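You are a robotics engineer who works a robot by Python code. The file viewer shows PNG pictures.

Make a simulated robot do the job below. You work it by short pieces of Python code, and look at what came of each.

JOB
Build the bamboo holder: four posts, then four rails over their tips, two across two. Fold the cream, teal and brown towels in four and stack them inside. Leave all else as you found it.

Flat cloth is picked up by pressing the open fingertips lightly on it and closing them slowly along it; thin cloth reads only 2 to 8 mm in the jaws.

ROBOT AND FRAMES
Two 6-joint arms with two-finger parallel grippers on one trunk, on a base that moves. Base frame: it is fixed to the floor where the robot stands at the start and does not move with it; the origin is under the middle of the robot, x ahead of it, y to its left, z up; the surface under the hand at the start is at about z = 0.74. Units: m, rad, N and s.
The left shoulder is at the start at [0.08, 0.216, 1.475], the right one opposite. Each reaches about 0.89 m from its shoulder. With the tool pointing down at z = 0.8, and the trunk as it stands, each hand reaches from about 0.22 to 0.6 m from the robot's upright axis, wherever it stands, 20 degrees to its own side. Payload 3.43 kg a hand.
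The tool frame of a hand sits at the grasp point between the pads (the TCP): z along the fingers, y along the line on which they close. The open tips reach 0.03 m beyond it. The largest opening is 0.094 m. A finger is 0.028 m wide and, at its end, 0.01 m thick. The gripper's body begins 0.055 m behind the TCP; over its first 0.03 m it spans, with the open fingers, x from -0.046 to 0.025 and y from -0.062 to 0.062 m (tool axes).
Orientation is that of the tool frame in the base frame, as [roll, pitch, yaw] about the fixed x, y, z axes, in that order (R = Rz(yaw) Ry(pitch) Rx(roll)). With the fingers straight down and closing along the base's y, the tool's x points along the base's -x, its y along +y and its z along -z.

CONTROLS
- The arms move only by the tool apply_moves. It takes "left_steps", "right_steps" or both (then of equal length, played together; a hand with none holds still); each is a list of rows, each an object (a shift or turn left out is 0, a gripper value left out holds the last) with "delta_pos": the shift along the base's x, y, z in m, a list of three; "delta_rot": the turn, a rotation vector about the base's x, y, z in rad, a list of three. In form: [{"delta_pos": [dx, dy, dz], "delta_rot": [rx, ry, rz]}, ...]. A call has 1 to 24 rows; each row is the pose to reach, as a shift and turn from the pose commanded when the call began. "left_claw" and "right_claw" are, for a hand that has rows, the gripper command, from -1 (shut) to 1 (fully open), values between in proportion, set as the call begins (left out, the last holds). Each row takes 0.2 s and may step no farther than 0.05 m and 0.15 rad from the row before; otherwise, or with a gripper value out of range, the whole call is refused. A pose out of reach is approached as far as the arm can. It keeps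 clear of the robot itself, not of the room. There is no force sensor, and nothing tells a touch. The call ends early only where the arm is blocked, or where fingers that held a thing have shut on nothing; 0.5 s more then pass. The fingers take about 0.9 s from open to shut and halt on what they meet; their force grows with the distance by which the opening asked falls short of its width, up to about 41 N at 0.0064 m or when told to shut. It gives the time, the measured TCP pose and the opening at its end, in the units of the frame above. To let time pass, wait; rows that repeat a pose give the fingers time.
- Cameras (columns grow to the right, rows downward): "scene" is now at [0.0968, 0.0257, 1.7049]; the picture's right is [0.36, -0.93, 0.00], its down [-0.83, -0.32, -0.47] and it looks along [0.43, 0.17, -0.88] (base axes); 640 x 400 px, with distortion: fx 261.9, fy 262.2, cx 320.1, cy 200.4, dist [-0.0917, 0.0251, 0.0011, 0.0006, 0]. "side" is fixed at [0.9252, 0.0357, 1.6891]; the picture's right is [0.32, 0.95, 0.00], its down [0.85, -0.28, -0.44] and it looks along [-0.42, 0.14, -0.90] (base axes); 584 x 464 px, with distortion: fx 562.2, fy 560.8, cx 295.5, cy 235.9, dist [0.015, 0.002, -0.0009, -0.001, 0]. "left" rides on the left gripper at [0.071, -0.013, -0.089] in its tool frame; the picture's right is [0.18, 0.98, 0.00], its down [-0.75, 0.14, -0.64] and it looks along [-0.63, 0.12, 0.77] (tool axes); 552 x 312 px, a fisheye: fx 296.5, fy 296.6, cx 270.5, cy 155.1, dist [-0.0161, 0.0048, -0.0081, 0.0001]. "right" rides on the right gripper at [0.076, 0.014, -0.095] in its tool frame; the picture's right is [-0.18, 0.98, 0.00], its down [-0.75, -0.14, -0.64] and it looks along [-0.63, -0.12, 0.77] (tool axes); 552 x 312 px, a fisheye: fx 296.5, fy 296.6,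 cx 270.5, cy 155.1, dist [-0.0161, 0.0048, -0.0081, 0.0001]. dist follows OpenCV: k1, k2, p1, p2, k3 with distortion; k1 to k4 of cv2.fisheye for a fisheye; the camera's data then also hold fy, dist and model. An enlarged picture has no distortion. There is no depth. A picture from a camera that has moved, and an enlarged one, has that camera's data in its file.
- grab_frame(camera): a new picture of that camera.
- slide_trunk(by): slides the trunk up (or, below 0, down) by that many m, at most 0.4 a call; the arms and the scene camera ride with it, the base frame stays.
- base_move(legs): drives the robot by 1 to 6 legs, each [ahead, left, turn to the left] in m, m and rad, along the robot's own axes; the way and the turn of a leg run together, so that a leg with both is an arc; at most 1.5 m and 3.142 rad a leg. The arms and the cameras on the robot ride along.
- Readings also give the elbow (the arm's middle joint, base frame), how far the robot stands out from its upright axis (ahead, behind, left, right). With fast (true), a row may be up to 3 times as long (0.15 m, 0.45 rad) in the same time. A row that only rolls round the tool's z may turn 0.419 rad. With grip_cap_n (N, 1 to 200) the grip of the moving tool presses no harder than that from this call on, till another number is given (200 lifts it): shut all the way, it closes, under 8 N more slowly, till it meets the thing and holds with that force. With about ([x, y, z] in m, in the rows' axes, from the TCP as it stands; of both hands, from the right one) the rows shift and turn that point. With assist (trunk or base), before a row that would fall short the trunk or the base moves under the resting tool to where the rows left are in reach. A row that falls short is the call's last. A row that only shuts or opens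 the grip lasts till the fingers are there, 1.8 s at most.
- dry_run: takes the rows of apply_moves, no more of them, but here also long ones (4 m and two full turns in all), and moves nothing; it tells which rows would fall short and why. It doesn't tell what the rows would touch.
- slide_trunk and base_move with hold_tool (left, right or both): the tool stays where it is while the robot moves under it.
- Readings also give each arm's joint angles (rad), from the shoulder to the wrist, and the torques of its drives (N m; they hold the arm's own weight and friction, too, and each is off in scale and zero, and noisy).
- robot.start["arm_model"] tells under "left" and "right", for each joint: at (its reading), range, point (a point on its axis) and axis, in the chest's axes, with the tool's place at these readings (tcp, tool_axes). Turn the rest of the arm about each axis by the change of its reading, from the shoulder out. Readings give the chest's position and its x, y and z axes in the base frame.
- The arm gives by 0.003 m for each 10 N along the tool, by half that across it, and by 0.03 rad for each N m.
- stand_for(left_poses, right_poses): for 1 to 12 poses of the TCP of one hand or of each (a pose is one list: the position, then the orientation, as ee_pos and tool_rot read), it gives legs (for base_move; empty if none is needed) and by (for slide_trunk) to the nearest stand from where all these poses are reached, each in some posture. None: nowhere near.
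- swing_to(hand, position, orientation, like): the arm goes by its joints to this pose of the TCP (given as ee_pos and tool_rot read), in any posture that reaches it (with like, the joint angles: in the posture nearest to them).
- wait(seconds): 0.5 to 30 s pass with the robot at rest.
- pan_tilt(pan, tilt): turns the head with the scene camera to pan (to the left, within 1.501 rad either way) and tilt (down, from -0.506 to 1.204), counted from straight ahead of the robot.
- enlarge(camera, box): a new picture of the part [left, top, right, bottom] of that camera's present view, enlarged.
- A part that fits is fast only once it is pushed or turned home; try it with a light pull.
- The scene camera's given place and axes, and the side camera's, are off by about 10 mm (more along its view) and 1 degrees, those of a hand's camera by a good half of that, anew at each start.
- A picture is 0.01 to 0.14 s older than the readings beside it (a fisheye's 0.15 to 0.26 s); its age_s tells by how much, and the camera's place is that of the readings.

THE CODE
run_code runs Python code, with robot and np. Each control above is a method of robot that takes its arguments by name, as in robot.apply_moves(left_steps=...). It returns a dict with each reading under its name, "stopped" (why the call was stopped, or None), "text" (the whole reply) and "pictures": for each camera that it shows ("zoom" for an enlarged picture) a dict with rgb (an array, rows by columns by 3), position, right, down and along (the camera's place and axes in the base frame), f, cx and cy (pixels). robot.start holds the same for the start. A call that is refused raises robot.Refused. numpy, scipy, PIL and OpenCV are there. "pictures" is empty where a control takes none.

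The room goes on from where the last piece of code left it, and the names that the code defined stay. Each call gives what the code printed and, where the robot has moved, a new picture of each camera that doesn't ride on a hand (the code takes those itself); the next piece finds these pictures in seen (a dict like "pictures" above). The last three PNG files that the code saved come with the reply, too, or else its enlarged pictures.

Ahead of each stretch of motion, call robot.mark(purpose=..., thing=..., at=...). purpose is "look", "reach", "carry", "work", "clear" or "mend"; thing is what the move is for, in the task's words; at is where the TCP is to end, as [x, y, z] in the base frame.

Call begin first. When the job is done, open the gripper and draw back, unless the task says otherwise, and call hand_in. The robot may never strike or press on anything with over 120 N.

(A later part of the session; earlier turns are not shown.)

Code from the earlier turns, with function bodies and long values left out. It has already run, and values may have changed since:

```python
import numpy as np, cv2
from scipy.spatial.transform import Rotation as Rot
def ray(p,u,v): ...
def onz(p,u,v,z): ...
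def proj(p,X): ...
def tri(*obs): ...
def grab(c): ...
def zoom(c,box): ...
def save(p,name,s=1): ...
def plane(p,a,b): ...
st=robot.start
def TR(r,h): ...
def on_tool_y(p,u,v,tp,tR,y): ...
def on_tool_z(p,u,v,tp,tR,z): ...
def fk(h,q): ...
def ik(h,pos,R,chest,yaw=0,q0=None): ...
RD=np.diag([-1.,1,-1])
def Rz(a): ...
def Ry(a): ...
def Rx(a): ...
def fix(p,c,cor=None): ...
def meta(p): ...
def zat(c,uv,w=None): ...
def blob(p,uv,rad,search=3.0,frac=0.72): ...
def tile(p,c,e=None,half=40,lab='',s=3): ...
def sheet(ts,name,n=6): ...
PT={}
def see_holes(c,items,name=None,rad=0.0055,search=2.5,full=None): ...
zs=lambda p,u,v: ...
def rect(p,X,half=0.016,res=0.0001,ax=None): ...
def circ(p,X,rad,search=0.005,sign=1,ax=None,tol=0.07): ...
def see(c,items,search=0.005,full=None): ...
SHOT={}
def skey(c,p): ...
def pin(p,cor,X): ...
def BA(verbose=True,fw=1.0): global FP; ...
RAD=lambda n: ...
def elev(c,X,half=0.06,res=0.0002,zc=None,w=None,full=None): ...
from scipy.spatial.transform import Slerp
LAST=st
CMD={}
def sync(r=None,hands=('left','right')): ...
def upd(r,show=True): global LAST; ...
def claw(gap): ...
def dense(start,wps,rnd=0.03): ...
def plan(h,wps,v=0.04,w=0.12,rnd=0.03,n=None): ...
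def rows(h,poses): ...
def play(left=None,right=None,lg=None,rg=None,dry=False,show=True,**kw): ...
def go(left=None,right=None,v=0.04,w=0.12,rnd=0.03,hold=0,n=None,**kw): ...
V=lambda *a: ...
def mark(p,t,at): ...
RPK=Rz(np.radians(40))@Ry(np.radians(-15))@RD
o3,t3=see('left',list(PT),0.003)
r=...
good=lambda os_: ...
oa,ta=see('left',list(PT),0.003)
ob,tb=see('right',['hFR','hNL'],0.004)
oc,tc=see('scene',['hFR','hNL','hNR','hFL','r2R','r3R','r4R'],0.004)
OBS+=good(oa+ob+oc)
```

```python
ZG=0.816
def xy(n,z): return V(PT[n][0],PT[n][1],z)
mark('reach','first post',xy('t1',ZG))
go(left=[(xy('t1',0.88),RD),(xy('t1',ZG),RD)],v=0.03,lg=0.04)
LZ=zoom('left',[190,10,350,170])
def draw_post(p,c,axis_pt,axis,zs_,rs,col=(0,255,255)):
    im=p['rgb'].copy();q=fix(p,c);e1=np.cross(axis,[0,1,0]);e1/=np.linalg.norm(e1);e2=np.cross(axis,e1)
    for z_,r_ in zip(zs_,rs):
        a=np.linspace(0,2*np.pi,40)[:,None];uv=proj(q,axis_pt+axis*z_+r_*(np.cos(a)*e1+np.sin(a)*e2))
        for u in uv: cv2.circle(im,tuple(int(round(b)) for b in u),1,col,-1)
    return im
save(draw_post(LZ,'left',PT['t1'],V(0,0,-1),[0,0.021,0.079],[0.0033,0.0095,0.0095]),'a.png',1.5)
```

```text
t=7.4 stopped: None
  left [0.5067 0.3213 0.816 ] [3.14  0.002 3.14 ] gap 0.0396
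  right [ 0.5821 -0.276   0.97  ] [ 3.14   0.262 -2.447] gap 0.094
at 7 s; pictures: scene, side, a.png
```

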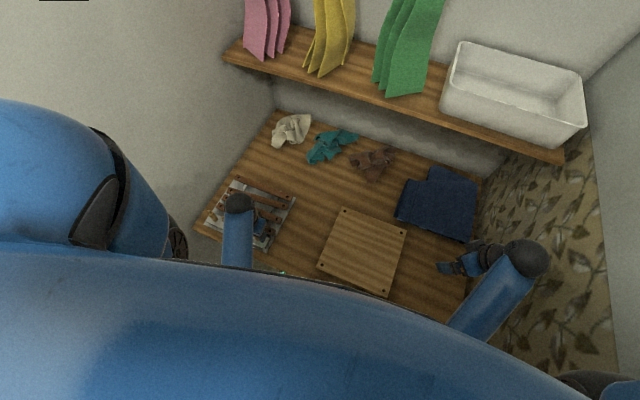

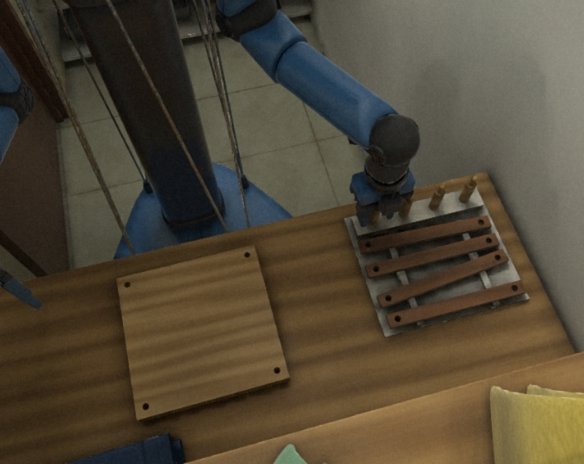

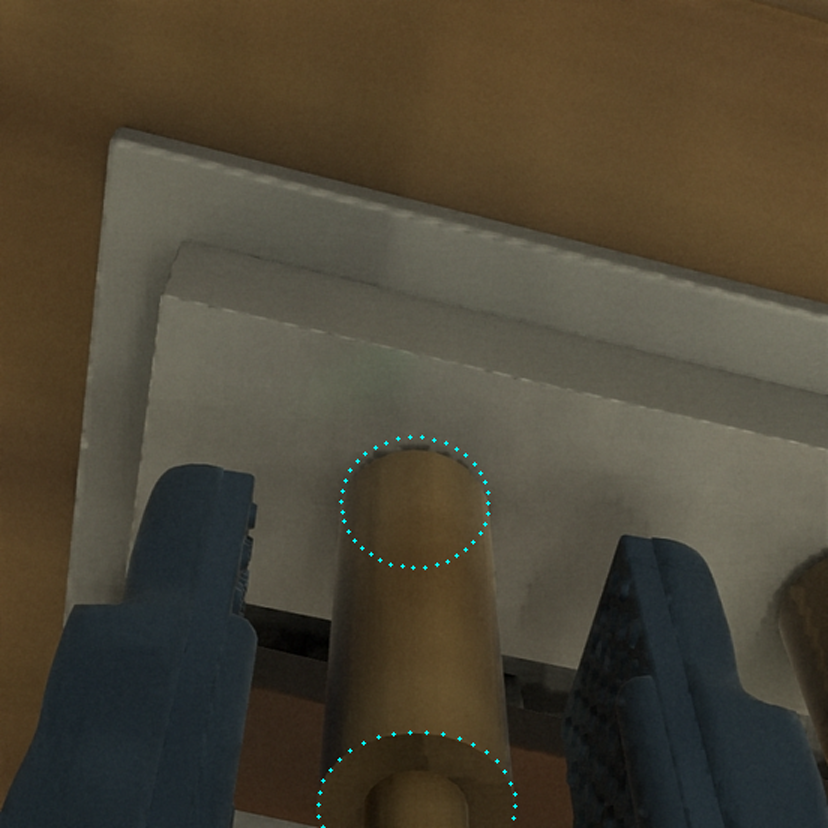

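```python
def grip(h,gap,n=1,**kw):
    return play(**{h:[CMD[h]]*n,h[0]+'g':gap},**kw)
def post_in_hand(show=None):
    r=LAST;tp,tR=TR(r,'left');z=fix(zoom('left',[215,85,325,195]),'left')
    X0=tp+tR@V(0,0,-(0.8407-ZG))
    X,rr,sc,t=circ(z,X0,0.0033,0.003,-1,ax=(tR[:,1]*-1,tR[:,0]))
    return tR.T@(X-tp),sc,t
b0=post_in_hand();print(b0[:2])
grip('left',0)
b1=post_in_hand();print(b1[:2])
if LAST['left_finger_gap']>0.012:
    mark('carry','first post',xy('hFR',0.85))
    go(left=[(xy('t1',ZG+0.028),RD)],v=0.014,show=False)
    go(left=[(xy('t1',0.875),RD),(xy('hFR',0.875),RD),(xy('hFR',0.85),RD)],v=0.045)
b2=post_in_hand();print(b2[:2]);print(LAST['text'])
oa,ta=see('left',['hFR'],0.003)
sheet([b0[2],b1[2],b2[2]]+ta,'s.png')
LZ=zoom('left',[210,20,330,140]);tp,tR=TR(LAST,'left')
RZ=zat('right',proj(fix(grab('right'),'right'),xy('hFR',0.785)))
save(np.hstack([draw_post(LZ,'left',tp+tR@b2[0],tR[:,2],[0.021,0.077,0.095],[0.0095,0.0095,0.005]),draw_post(RZ,'right',tp+tR@b2[0],tR[:,2],[0.021,0.077,0.095],[0.0095,0.0095,0.005])]),'a.png',1.4)
```

```text
(array([ 0.0029,  0.0007, -0.0247]), np.float32(0.0067654587))
t=8.2 stopped: None
  left [0.5067 0.3212 0.8158] [3.14  0.002 3.14 ] gap 0.0177
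  right [ 0.5821 -0.276   0.9699] [ 3.14   0.262 -2.447] gap 0.094
(array([ 0.0027,  0.0013, -0.0247]), np.float32(0.03405788))
t=12.7 stopped: None
  left [ 0.702  -0.1462  0.85  ] [3.142 0.002 3.142] gap 0.0177
  right [ 0.5821 -0.2756  0.97  ] [ 3.14   0.262 -2.447] gap 0.094
(array([ 0.0027, -0.0013, -0.0247]), np.float32(0.043312587))
time_s: 12.7
left_ee_pos: [0.702, -0.1462, 0.85]
left_tool_rot: [3.142, 0.002, 3.142]
left_finger_gap: 0.0177
left_joint angles: [-0.712, 0.63, 0.0, 0.806, 0.0, -1.435, 0.712]
left_joint torques: [-0.46, 19.2, 0.13, 7.15, 0.05, -0.01, 0.02]
left_elbow: [0.467, 0.056, 1.134]
right_ee_pos: [0.5821, -0.2756, 0.97]
right_tool_rot: [3.14, 0.262, -2.447]
right_finger_gap: 0.094
right_joint angles: [0.347, -0.15, 0.0, 2.244, 0.244, -1.95, -0.937]
right_joint torques: [-0.65, 5.55, 0.26, 4.51, 0.34, 0.12, -0.15]
right_elbow: [0.266, -0.21, 1.042]
left joints allow a turn about the tool's z of: [3.665, -2.269]
trunk travel left (down, up): [-0.737, 0.103]
robot x, y, heading: [0.1996, 0.0007, -0.007]
stands out: [0.55, 0.36, 0.32, 0.36]
chest position: [0.2029, 0.0004, 1.4052]
chest axes: [[1.0, -0.0015, -0.0002], [0.0015, 1.0, -0.0004], [0.0002, 0.0004, 1.0]]
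head pan, tilt: [0.367, 1.086]
at 13 s; pictures: scene, side, s.png, a.png
```

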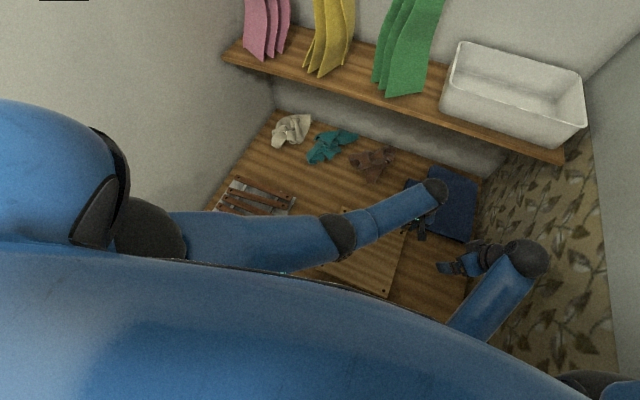

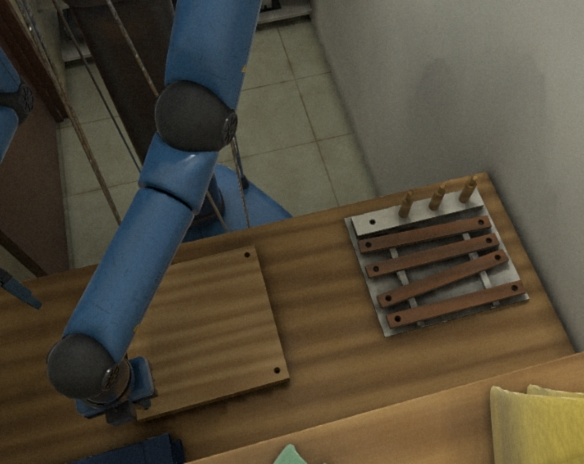

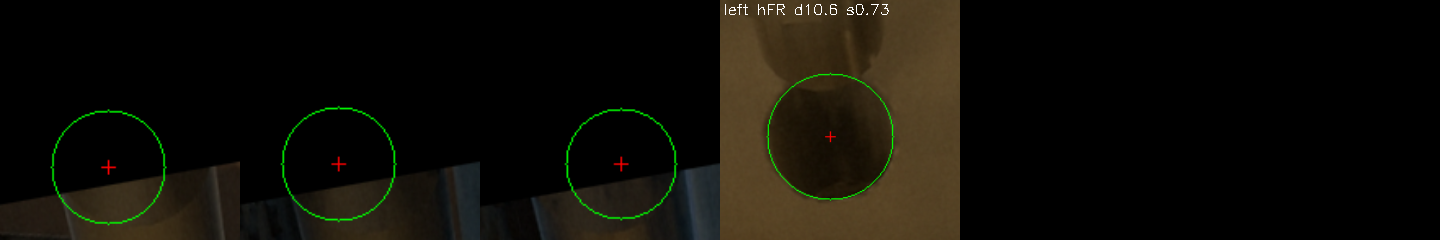

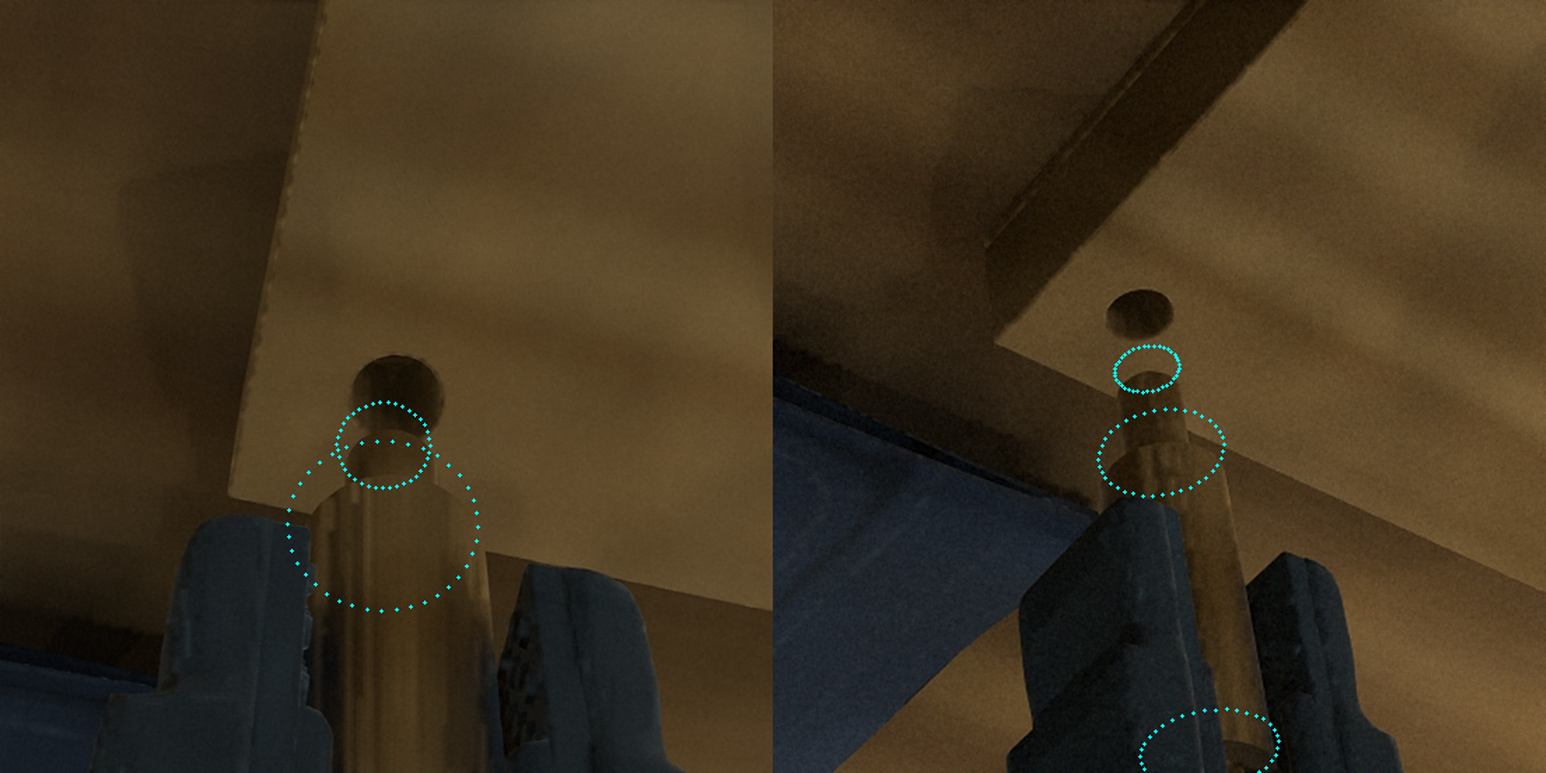

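```python
def post_in_hand():
    r=LAST;tp,tR=TR(r,'left');X0=tp+tR@V(0,0,-(0.8407-ZG))
    z=fix(zat('left',proj(fix(grab('left'),'left'),X0)),'left')
    X,rr,sc,t=circ(z,X0,0.0033,0.003,-1,ax=(tR[:,1]*-1,tR[:,0]))
    return tR.T@(X-tp),(sc,rr),t
b2=post_in_hand();print(b2[:2])
z=fix(oa[0][1],'left');print('hole by left cam',onz(z,*oa[0][3],PT['hFR'][2]),PT['hFR'])
a=draw_post(LZ,'left',tp+tR@b2[0],tR[:,2],[0.021,0.077,0.095],[0.0095,0.0095,0.005]);b=draw_post(RZ,'right',tp+tR@b2[0],tR[:,2],[0.021,0.077,0.095],[0.0095,0.0095,0.005])
save(np.hstack([a,b,cv2.resize(b2[2],(552,552))]),'a.png')
```

```text
(array([ 0.0018,  0.0001, -0.0247]), (np.float32(0.20331737), np.float64(0.0034190000000000006)))
hole by left cam [ 0.7012 -0.1456  0.7635] [ 0.7026 -0.1464  0.7635]
at 13 s; pictures: a.png
```

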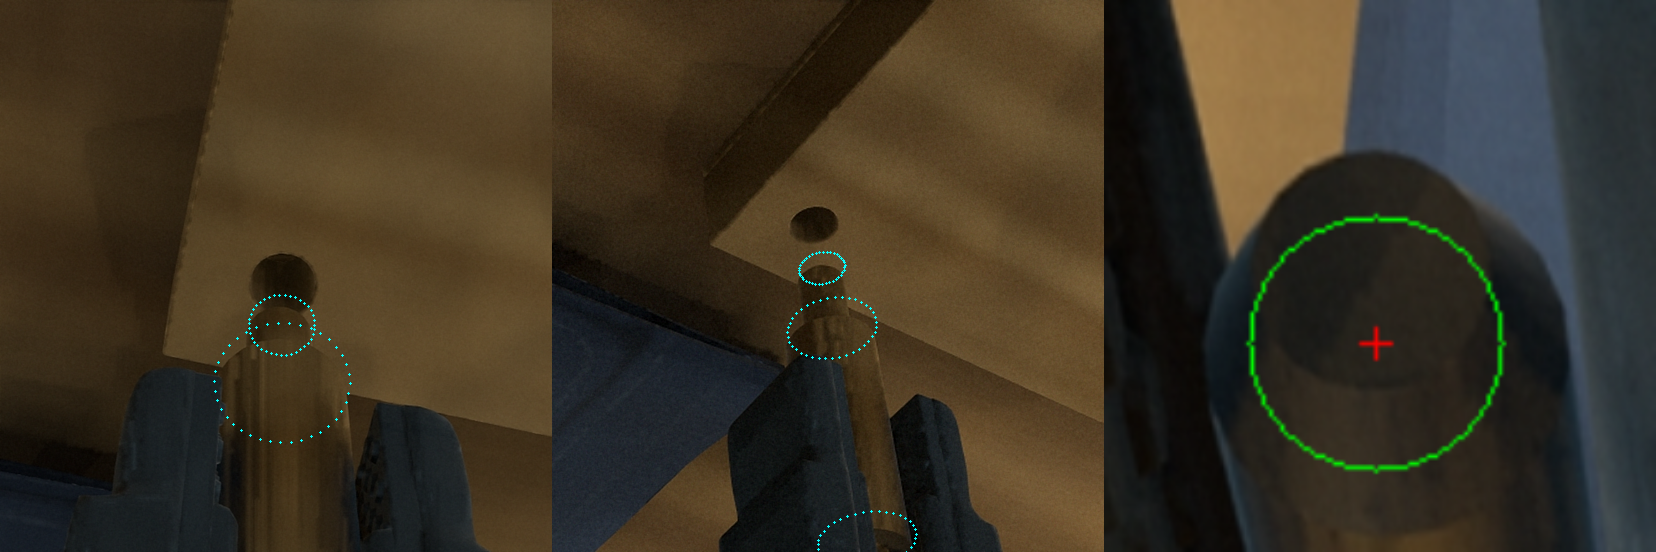

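```python
b=V(0,0,-0.0247)
def overlay_post(b,hole,cams=('left','right')):
    tp,tR=TR(LAST,'left');ims=[]
    for c in cams:
        Xc=tp+tR@V(0,0,0.062)
        z=zat(c,proj(fix(grab(c),c),Xc),{'left':92,'right':60}.get(c))
        im=draw_post(z,c,tp+tR@b,tR[:,2],[0.021,0.077,0.092],[0.0095,0.0095,0.005])
        z2=dict(z);z2['rgb']=im
        p0=tp+tR@b;zz=(PT[hole][2]-p0[2])/tR[2,2]
        im=draw_post(z2,c,p0,tR[:,2],[zz],[0.0054],(255,0,0))
        ims.append(cv2.resize(im,None,fx=750/im.shape[0],fy=750/im.shape[0]))
    save(np.hstack(ims),'a.png')
overlay_post(b,'hFR')
```

```text
at 13 s; pictures: a.png
```

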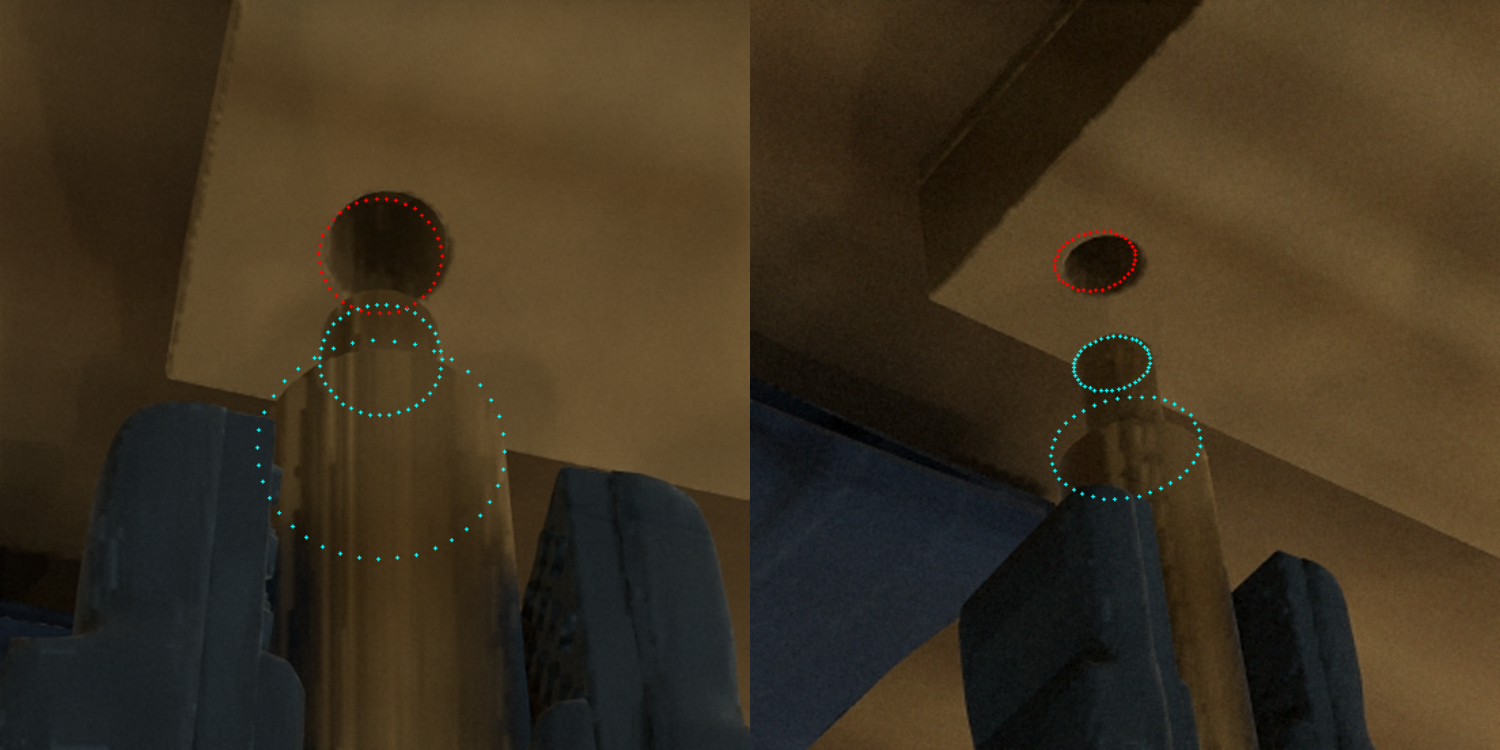

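```python
def jac(h,r):
    q=np.array(r[h+'_joint angles']);p0,R0_,_=fk(h,q);J=[]
    for i in [0,1,3,4,5,6]:
        d=q.copy();d[i]+=1e-5;p1,R1,_=fk(h,d);J.append(np.r_[(p1-p0),Rot.from_matrix(R1@R0_.T).as_rotvec()]/1e-5)
    return np.array(J).T
def force(h,r,r0):
    dt=(np.array(r[h+'_joint torques'])-np.array(r0[h+'_joint torques']))[[0,1,3,4,5,6]]
    return np.linalg.lstsq(jac(h,r).T,dt,rcond=None)[0].round(2)
H={}
H['hFR']=V(0.7017,-0.1459,0)
free=LAST
mark('work','first post',H['hFR']+V(0,0,0.811))
go(left=[(H['hFR']+V(0,0,0.84),RD),(H['hFR']+V(0,0,0.811),RD)],v=0.006,rnd=0.003)
print(force('left',LAST,free),LAST['left_joint torques'])
overlay_post(b,'hFR');print(post_in_hand()[:2])
```

```text
t=14.7 stopped: None
  left [ 0.7015 -0.1461  0.8148] [3.142 0.002 3.142] gap 0.0177
  right [ 0.5808 -0.2755  0.9704] [-3.142  0.263 -2.447] gap 0.094
[  7.61  -5.2  -15.19   0.9    1.25  -0.05] [0.05, 14.66, 0.22, 4.33, -0.03, 0.33, -0.03]
(array([-0.0004,  0.0001, -0.0247]), (np.float32(0.40414354), np.float64(0.0030689999999999997)))
at 15 s; pictures: scene, side, a.png
```

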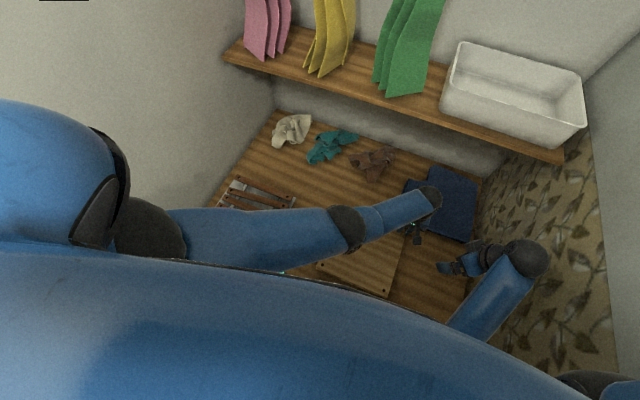

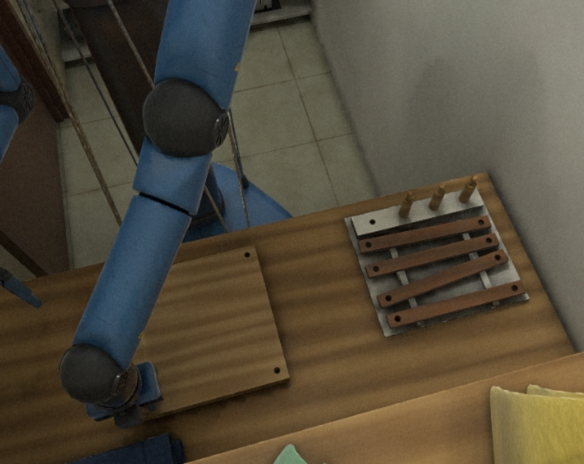

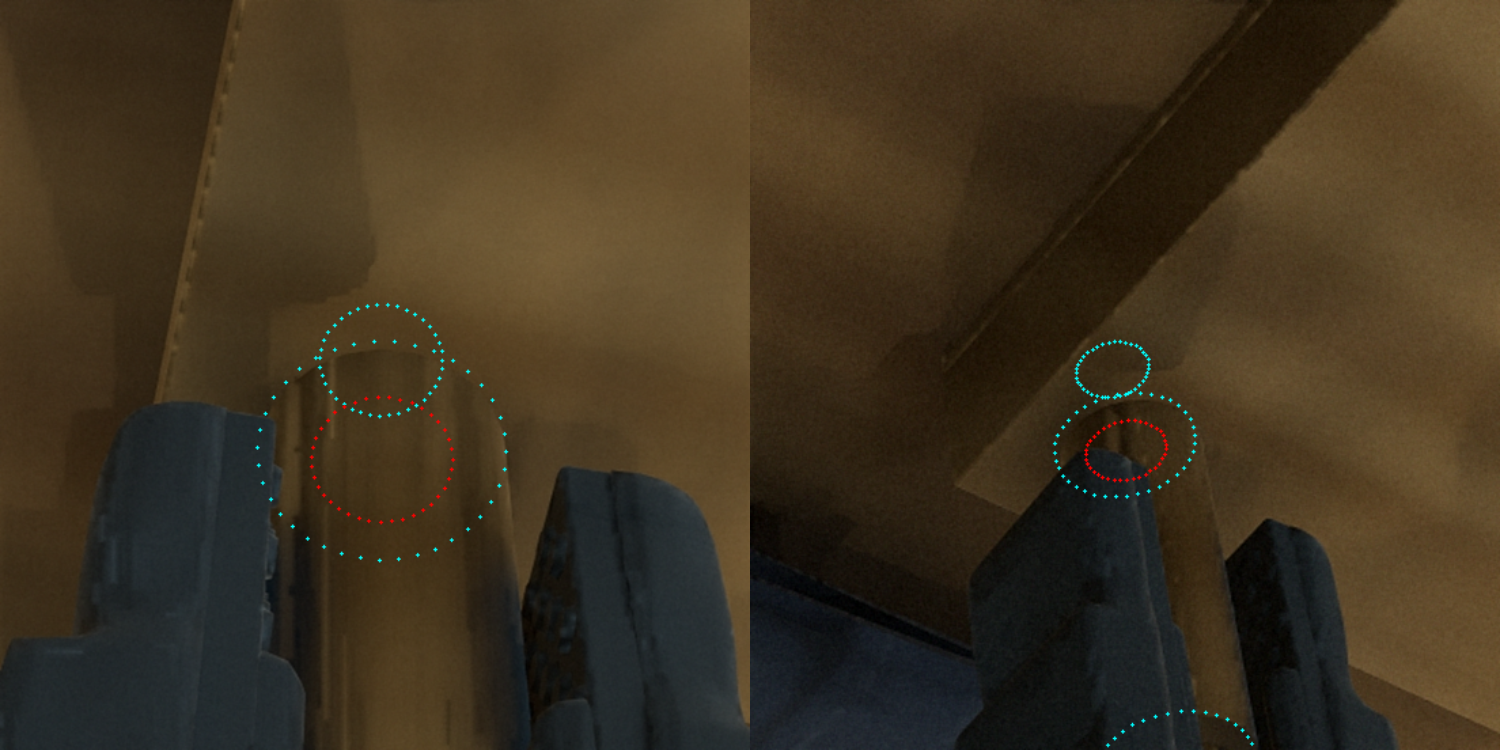

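```python
go(left=[(H['hFR']+V(0,0,0.803),RD)],v=0.004,hold=1)
print(force('left',LAST,free),LAST['left_joint torques']);print(post_in_hand()[:2])
overlay_post(b,'hFR')
```

```text
t=15.8 stopped: None
  left [ 0.7019 -0.1466  0.8147] [ 3.138 -0.002  3.142] gap 0.0177
  right [ 0.5785 -0.2742  0.9714] [-3.14   0.264 -2.445] gap 0.094
[ 25.87 -22.4  -45.96   3.16   3.61   0.02] [-0.53, 9.08, 0.16, 1.54, 0.05, 2.27, 0.03]
(array([-0.0006,  0.0001, -0.0247]), (np.float32(0.3760817), np.float64(0.0030689999999999997)))
at 16 s; pictures: scene, side, a.png
```

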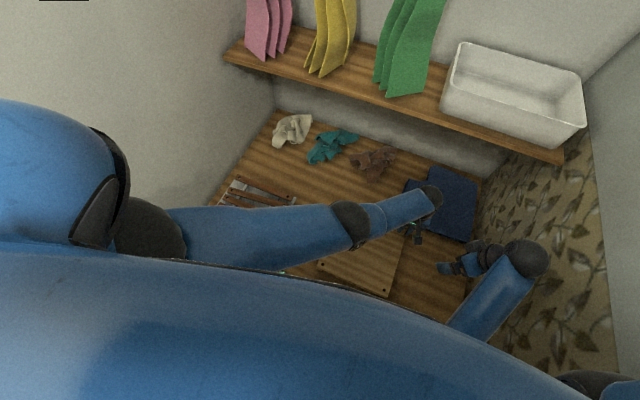

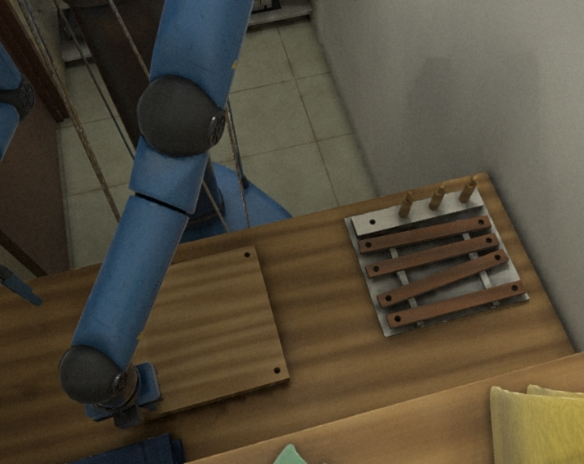

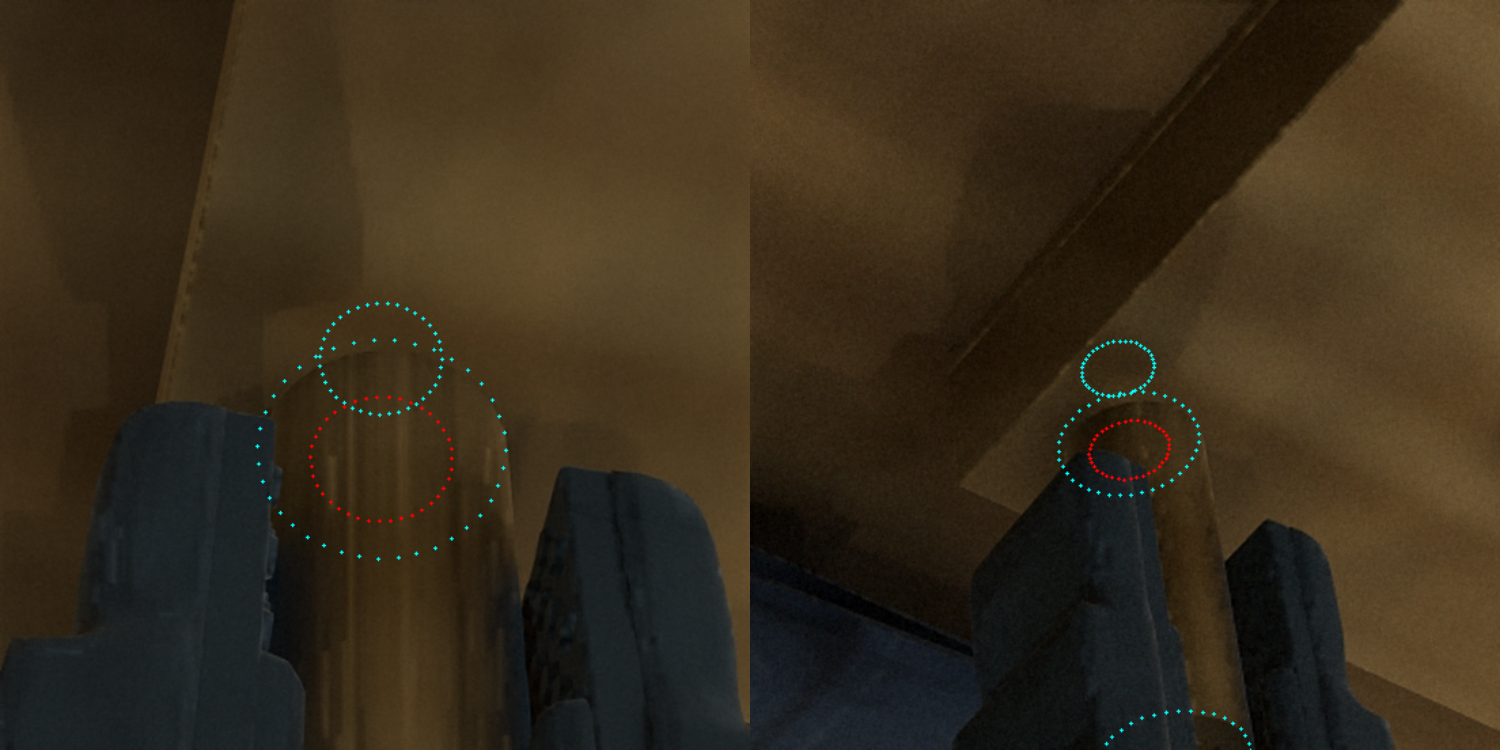

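```python
go(left=[(H['hFR']+V(0,0,0.817),RD)],v=0.005,hold=1)
print(force('left',LAST,free),LAST['left_joint torques']);print(post_in_hand()[:2])
overlay_post(b,'hFR')
os_,ts=see('side',['hNL','hFL'],0.003)
for o in os_: print(o[2],onz(fix(o[1],'side'),*o[3],PT[o[2]][2])-PT[o[2]])
```

```text
t=17.0 stopped: None
  left [ 0.7017 -0.1462  0.817 ] [3.142 0.002 3.14 ] gap 0.0177
  right [ 0.5818 -0.276   0.9705] [ 3.14   0.262 -2.447] gap 0.094
[ 13.59  -9.89 -10.07   2.12   2.91  -0.07] [0.22, 19.89, 0.16, 6.17, 0.04, -0.17, -0.05]
(array([-0.0006, -0.    , -0.0247]), (np.float32(0.40064126), np.float64(0.0030689999999999997)))
hNL [ 0.     -0.0001  0.    ]
hFL [0.     0.0001 0.    ]
at 17 s; pictures: scene, side, a.png
```

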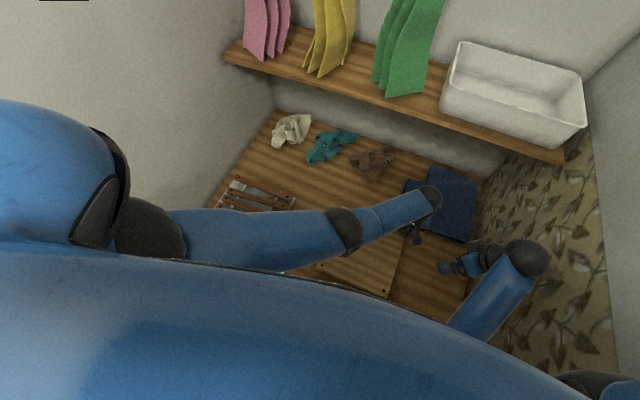

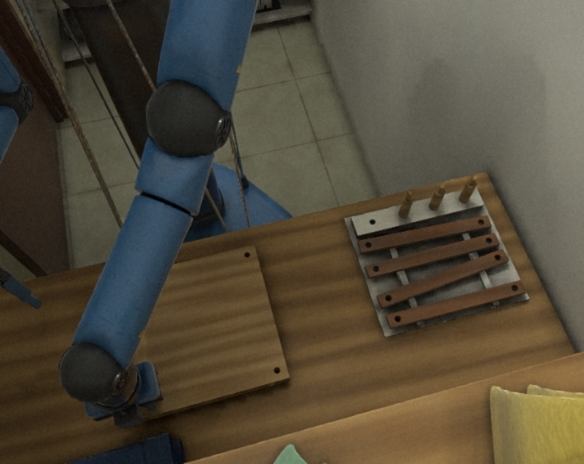

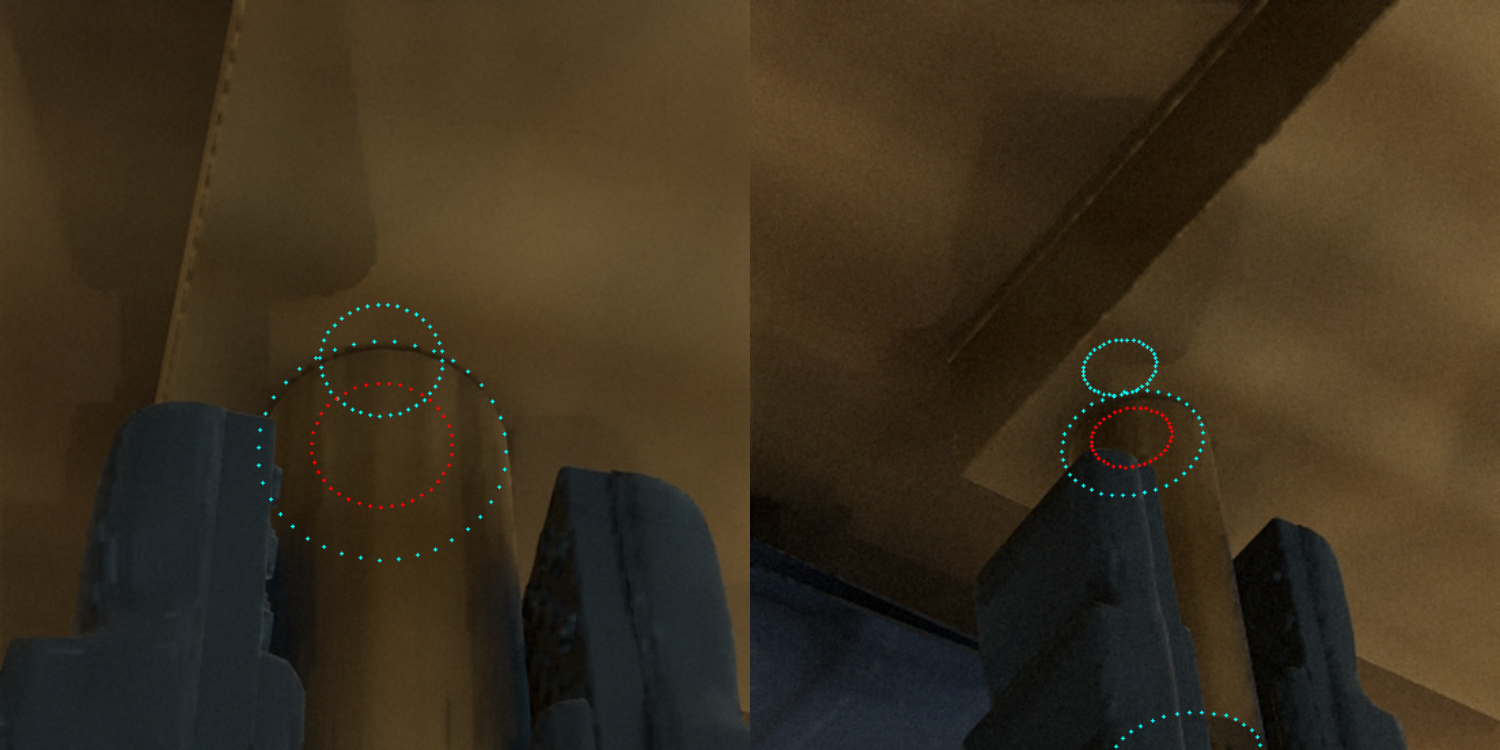

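```python
mark('mend','first post',H['hFR']+V(0,0,0.8148))
go(left=[(H['hFR']+V(0,0,0.838),RD)],v=0.01,show=False)
pics=[]
def shot():
    tp,tR=TR(LAST,'left');return zat('right',proj(fix(grab('right'),'right'),xy('hFR',0.772)),50)['rgb']
pics.append(shot());free=LAST
print(LAST['left_ee_pos'],LAST['left_joint torques'])
for z,v in [(0.8185,0.006),(0.816,0.003),(0.8145,0.003),(0.805,0.004)]:
    go(left=[(H['hFR']+V(0,0,z),RD)],v=v,show=False);pics.append(shot())
    print(z,LAST['left_ee_pos'],LAST['left_joint torques'],LAST['left_joint angles'])
save(np.vstack([np.hstack(pics[:3]),np.hstack(pics[3:]+[pics[0]*0])]),'a.png')
```

```text
[0.7012, -0.1456, 0.8378] [-0.38, 19.74, 0.23, 6.62, -0.02, 0.06, 0.02]
0.8185 [0.7018, -0.1461, 0.818] [-0.38, 19.86, 0.13, 6.43, -0.12, -0.08, 0.03] [-0.71, 0.688, 0.0, 0.593, 0.0, -1.281, 0.712]
0.816 [0.7013, -0.146, 0.8159] [-0.21, 18.27, 0.14, 5.78, 0.06, -0.3, -0.01] [-0.712, 0.688, 0.0, 0.59, -0.002, -1.274, 0.712]
0.8145 [0.7012, -0.1459, 0.8151] [-0.82, 16.86, 0.17, 5.57, 0.11, -0.52, 0.01] [-0.712, 0.688, 0.0, 0.588, -0.002, -1.269, 0.714]
0.805 [0.7013, -0.1462, 0.8147] [-1.3, 9.61, 0.25, 1.62, 0.51, 0.75, 0.02] [-0.712, 0.724, 0.0, 0.51, -0.003, -1.234, 0.714]
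at 22 s; pictures: scene, side, a.png
```

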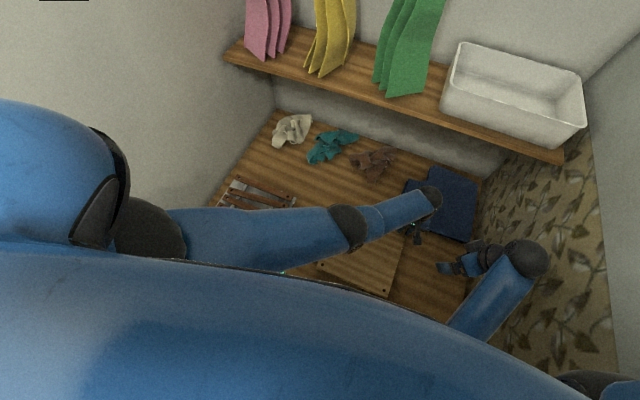

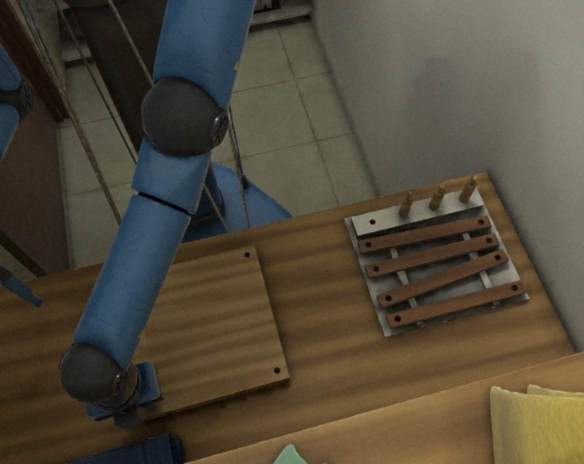

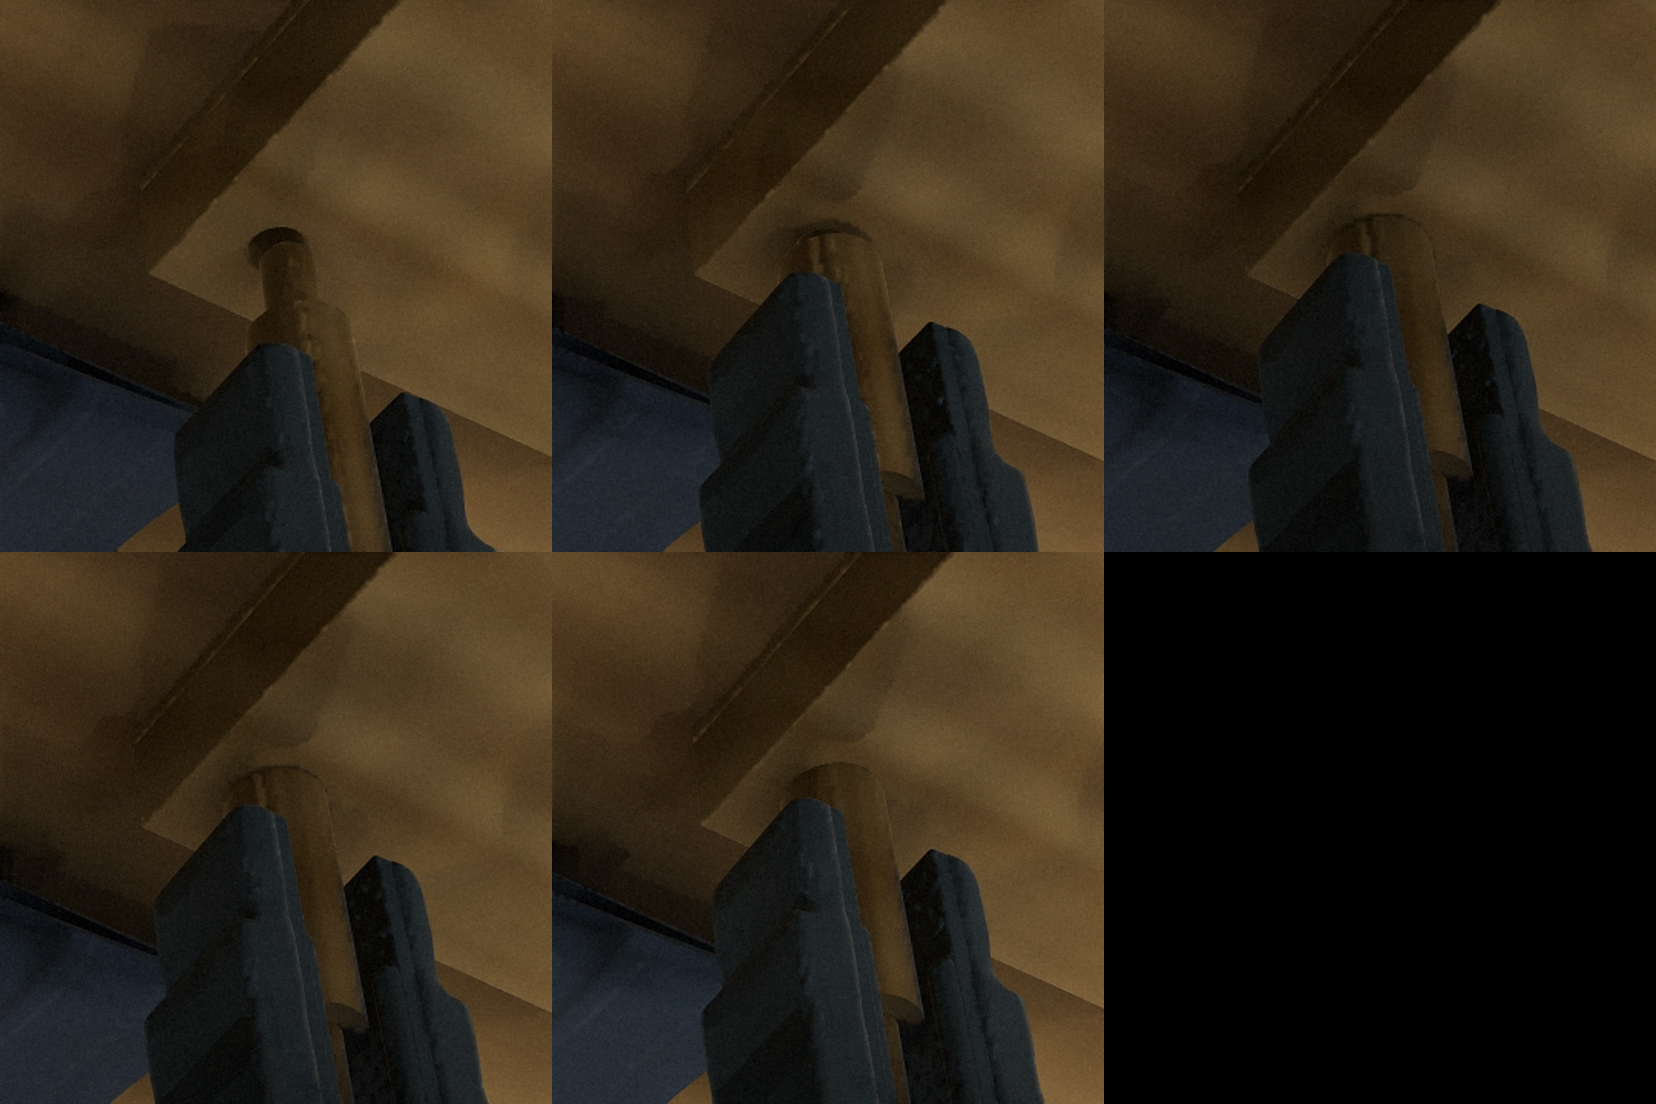

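```python
mark('work','first post',H['hFR']+V(0,0,0.818))
go(left=[(H['hFR']+V(0,0,0.8138),RD)],v=0.005,show=False)
grip('left',0,n=2,grip_cap_n=1.5)
pics=[shot()];h0=post_in_hand();print(h0[:2])
go(left=[(H['hFR']+V(0,0,0.8185),RD)],v=0.002)
pics.append(shot());h1=post_in_hand();print(h1[:2],LAST['left_joint torques'])
save(np.hstack(pics+[cv2.resize(np.vstack([h0[2],h1[2]]),(276,552))]),'a.png')
```

```text
t=23.3 stopped: None
  left [ 0.7006 -0.1457  0.8147] [-3.136  0.004 -3.142] gap 0.0186
  right [ 0.5815 -0.2761  0.9701] [ 3.14   0.262 -2.447] gap 0.094
(array([-0.0005,  0.0001, -0.0247]), (np.float32(0.34845376), np.float64(0.0030689999999999997)))
t=24.6 stopped: None
  left [ 0.7005 -0.1456  0.8184] [-3.138  0.002 -3.142] gap 0.0186
  right [ 0.5818 -0.276   0.9701] [ 3.14   0.262 -2.447] gap 0.094
(array([-0.0002,  0.0002, -0.0247]), (np.float32(0.353437), np.float64(0.0030689999999999997))) [0.1, 19.51, 0.2, 6.36, -0.13, -0.05, -0.01]
at 25 s; pictures: scene, side, a.png
```

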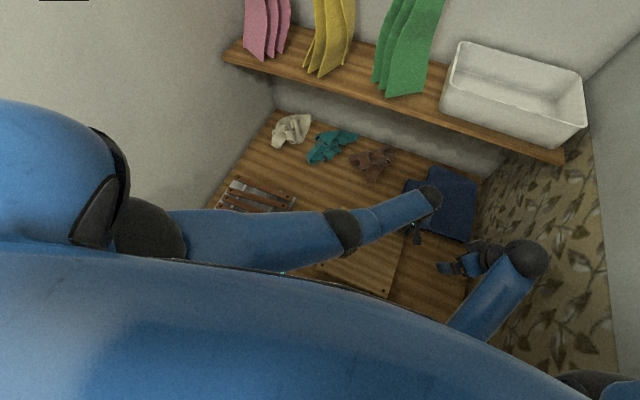

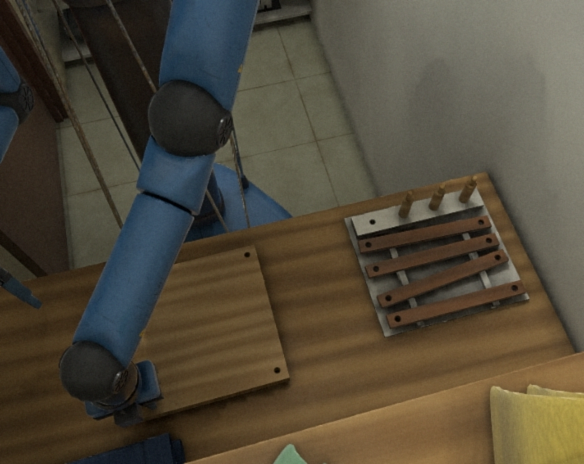

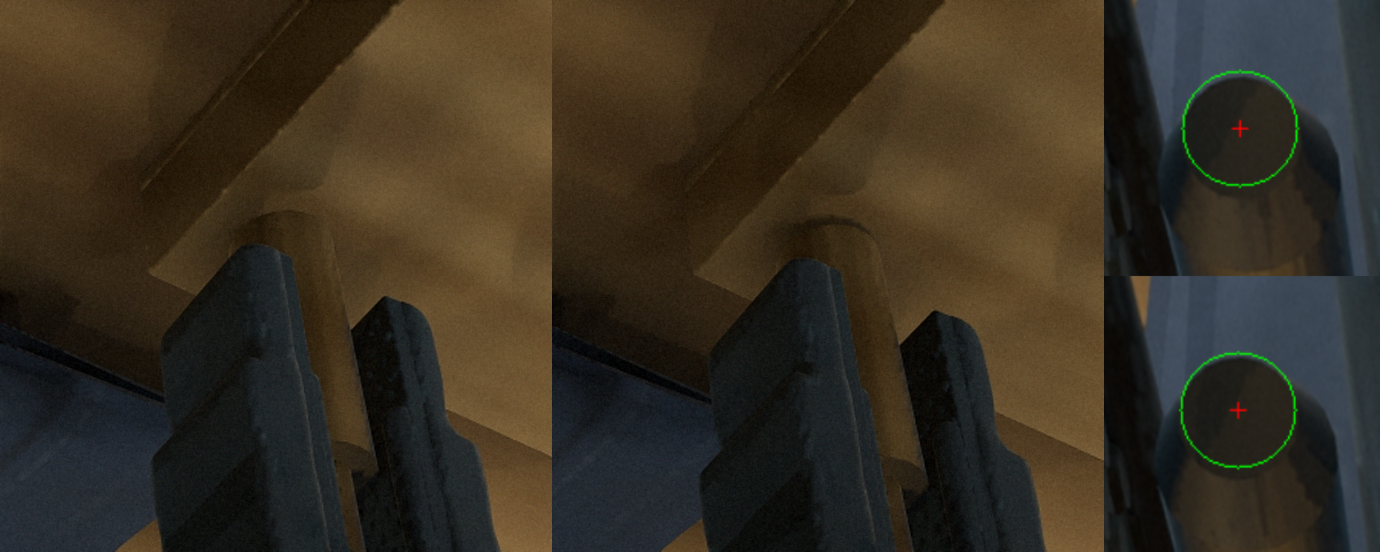

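```python
mark('mend','first post',H['hFR']+V(0,0,0.8148))
RT=Rz(-np.pi/2)@RD
go(left=[(H['hFR']+V(0,0,0.8125),RD)],v=0.003,lg=0,grip_cap_n=200,hold=1,show=False)
go(left=[(H['hFR']+V(0,0,0.8115),RT)],w=0.25);print(LAST['left_joint torques'])
go(left=[(H['hFR']+V(0,0,0.801),RT)],v=0.004,hold=1);print(LAST['left_joint torques'])
go(left=[(H['hFR']+V(0,0,0.8138),RT)],v=0.005,show=False)
grip('left',0,n=1,grip_cap_n=1.5)
pics=[shot()];h0=post_in_hand();print(h0[:2])
go(left=[(H['hFR']+V(0,0,0.8185),RT)],v=0.002)
pics.append(shot());h1=post_in_hand();print(h1[:2],LAST['left_joint torques'])
save(np.hstack(pics+[cv2.resize(np.vstack([h0[2],h1[2]]),(276,552))]),'a.png')
```

```text
t=27.6 stopped: None
  left [ 0.701  -0.1461  0.8147] [-3.138 -0.004  1.574] gap 0.0178
  right [ 0.581  -0.2758  0.9703] [-3.142  0.264 -2.447] gap 0.094
[0.23, 15.68, 0.19, 4.91, -0.26, 0.19, -0.08]
t=28.8 stopped: None
  left [ 0.7013 -0.1469  0.8144] [-3.136 -0.009  1.572] gap 0.0178
  right [ 0.5782 -0.2743  0.9713] [-3.14   0.263 -2.445] gap 0.094
[0.43, 7.57, 0.22, 0.96, -0.01, 2.28, -0.08]
t=30.7 stopped: None
  left [ 0.701  -0.1462  0.8145] [3.142 0.002 1.573] gap 0.0186
  right [ 0.5817 -0.2759  0.9702] [ 3.14   0.262 -2.447] gap 0.094
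(array([ 0.0029, -0.0006, -0.0247]), (np.float32(0.16687891), np.float64(0.003119)))
t=32.4 stopped: None
  left [ 0.7007 -0.1459  0.8184] [-3.142 -0.002  1.573] gap 0.0186
  right [ 0.5818 -0.2759  0.9701] [ 3.14   0.262 -2.447] gap 0.094
(array([ 0.0009, -0.0016, -0.0247]), (np.float32(0.17119977), np.float64(0.0032689999999999998))) [-0.32, 20.42, 0.2, 6.53, 0.21, 0.04, -0.04]
at 32 s; pictures: scene, side, a.png
```

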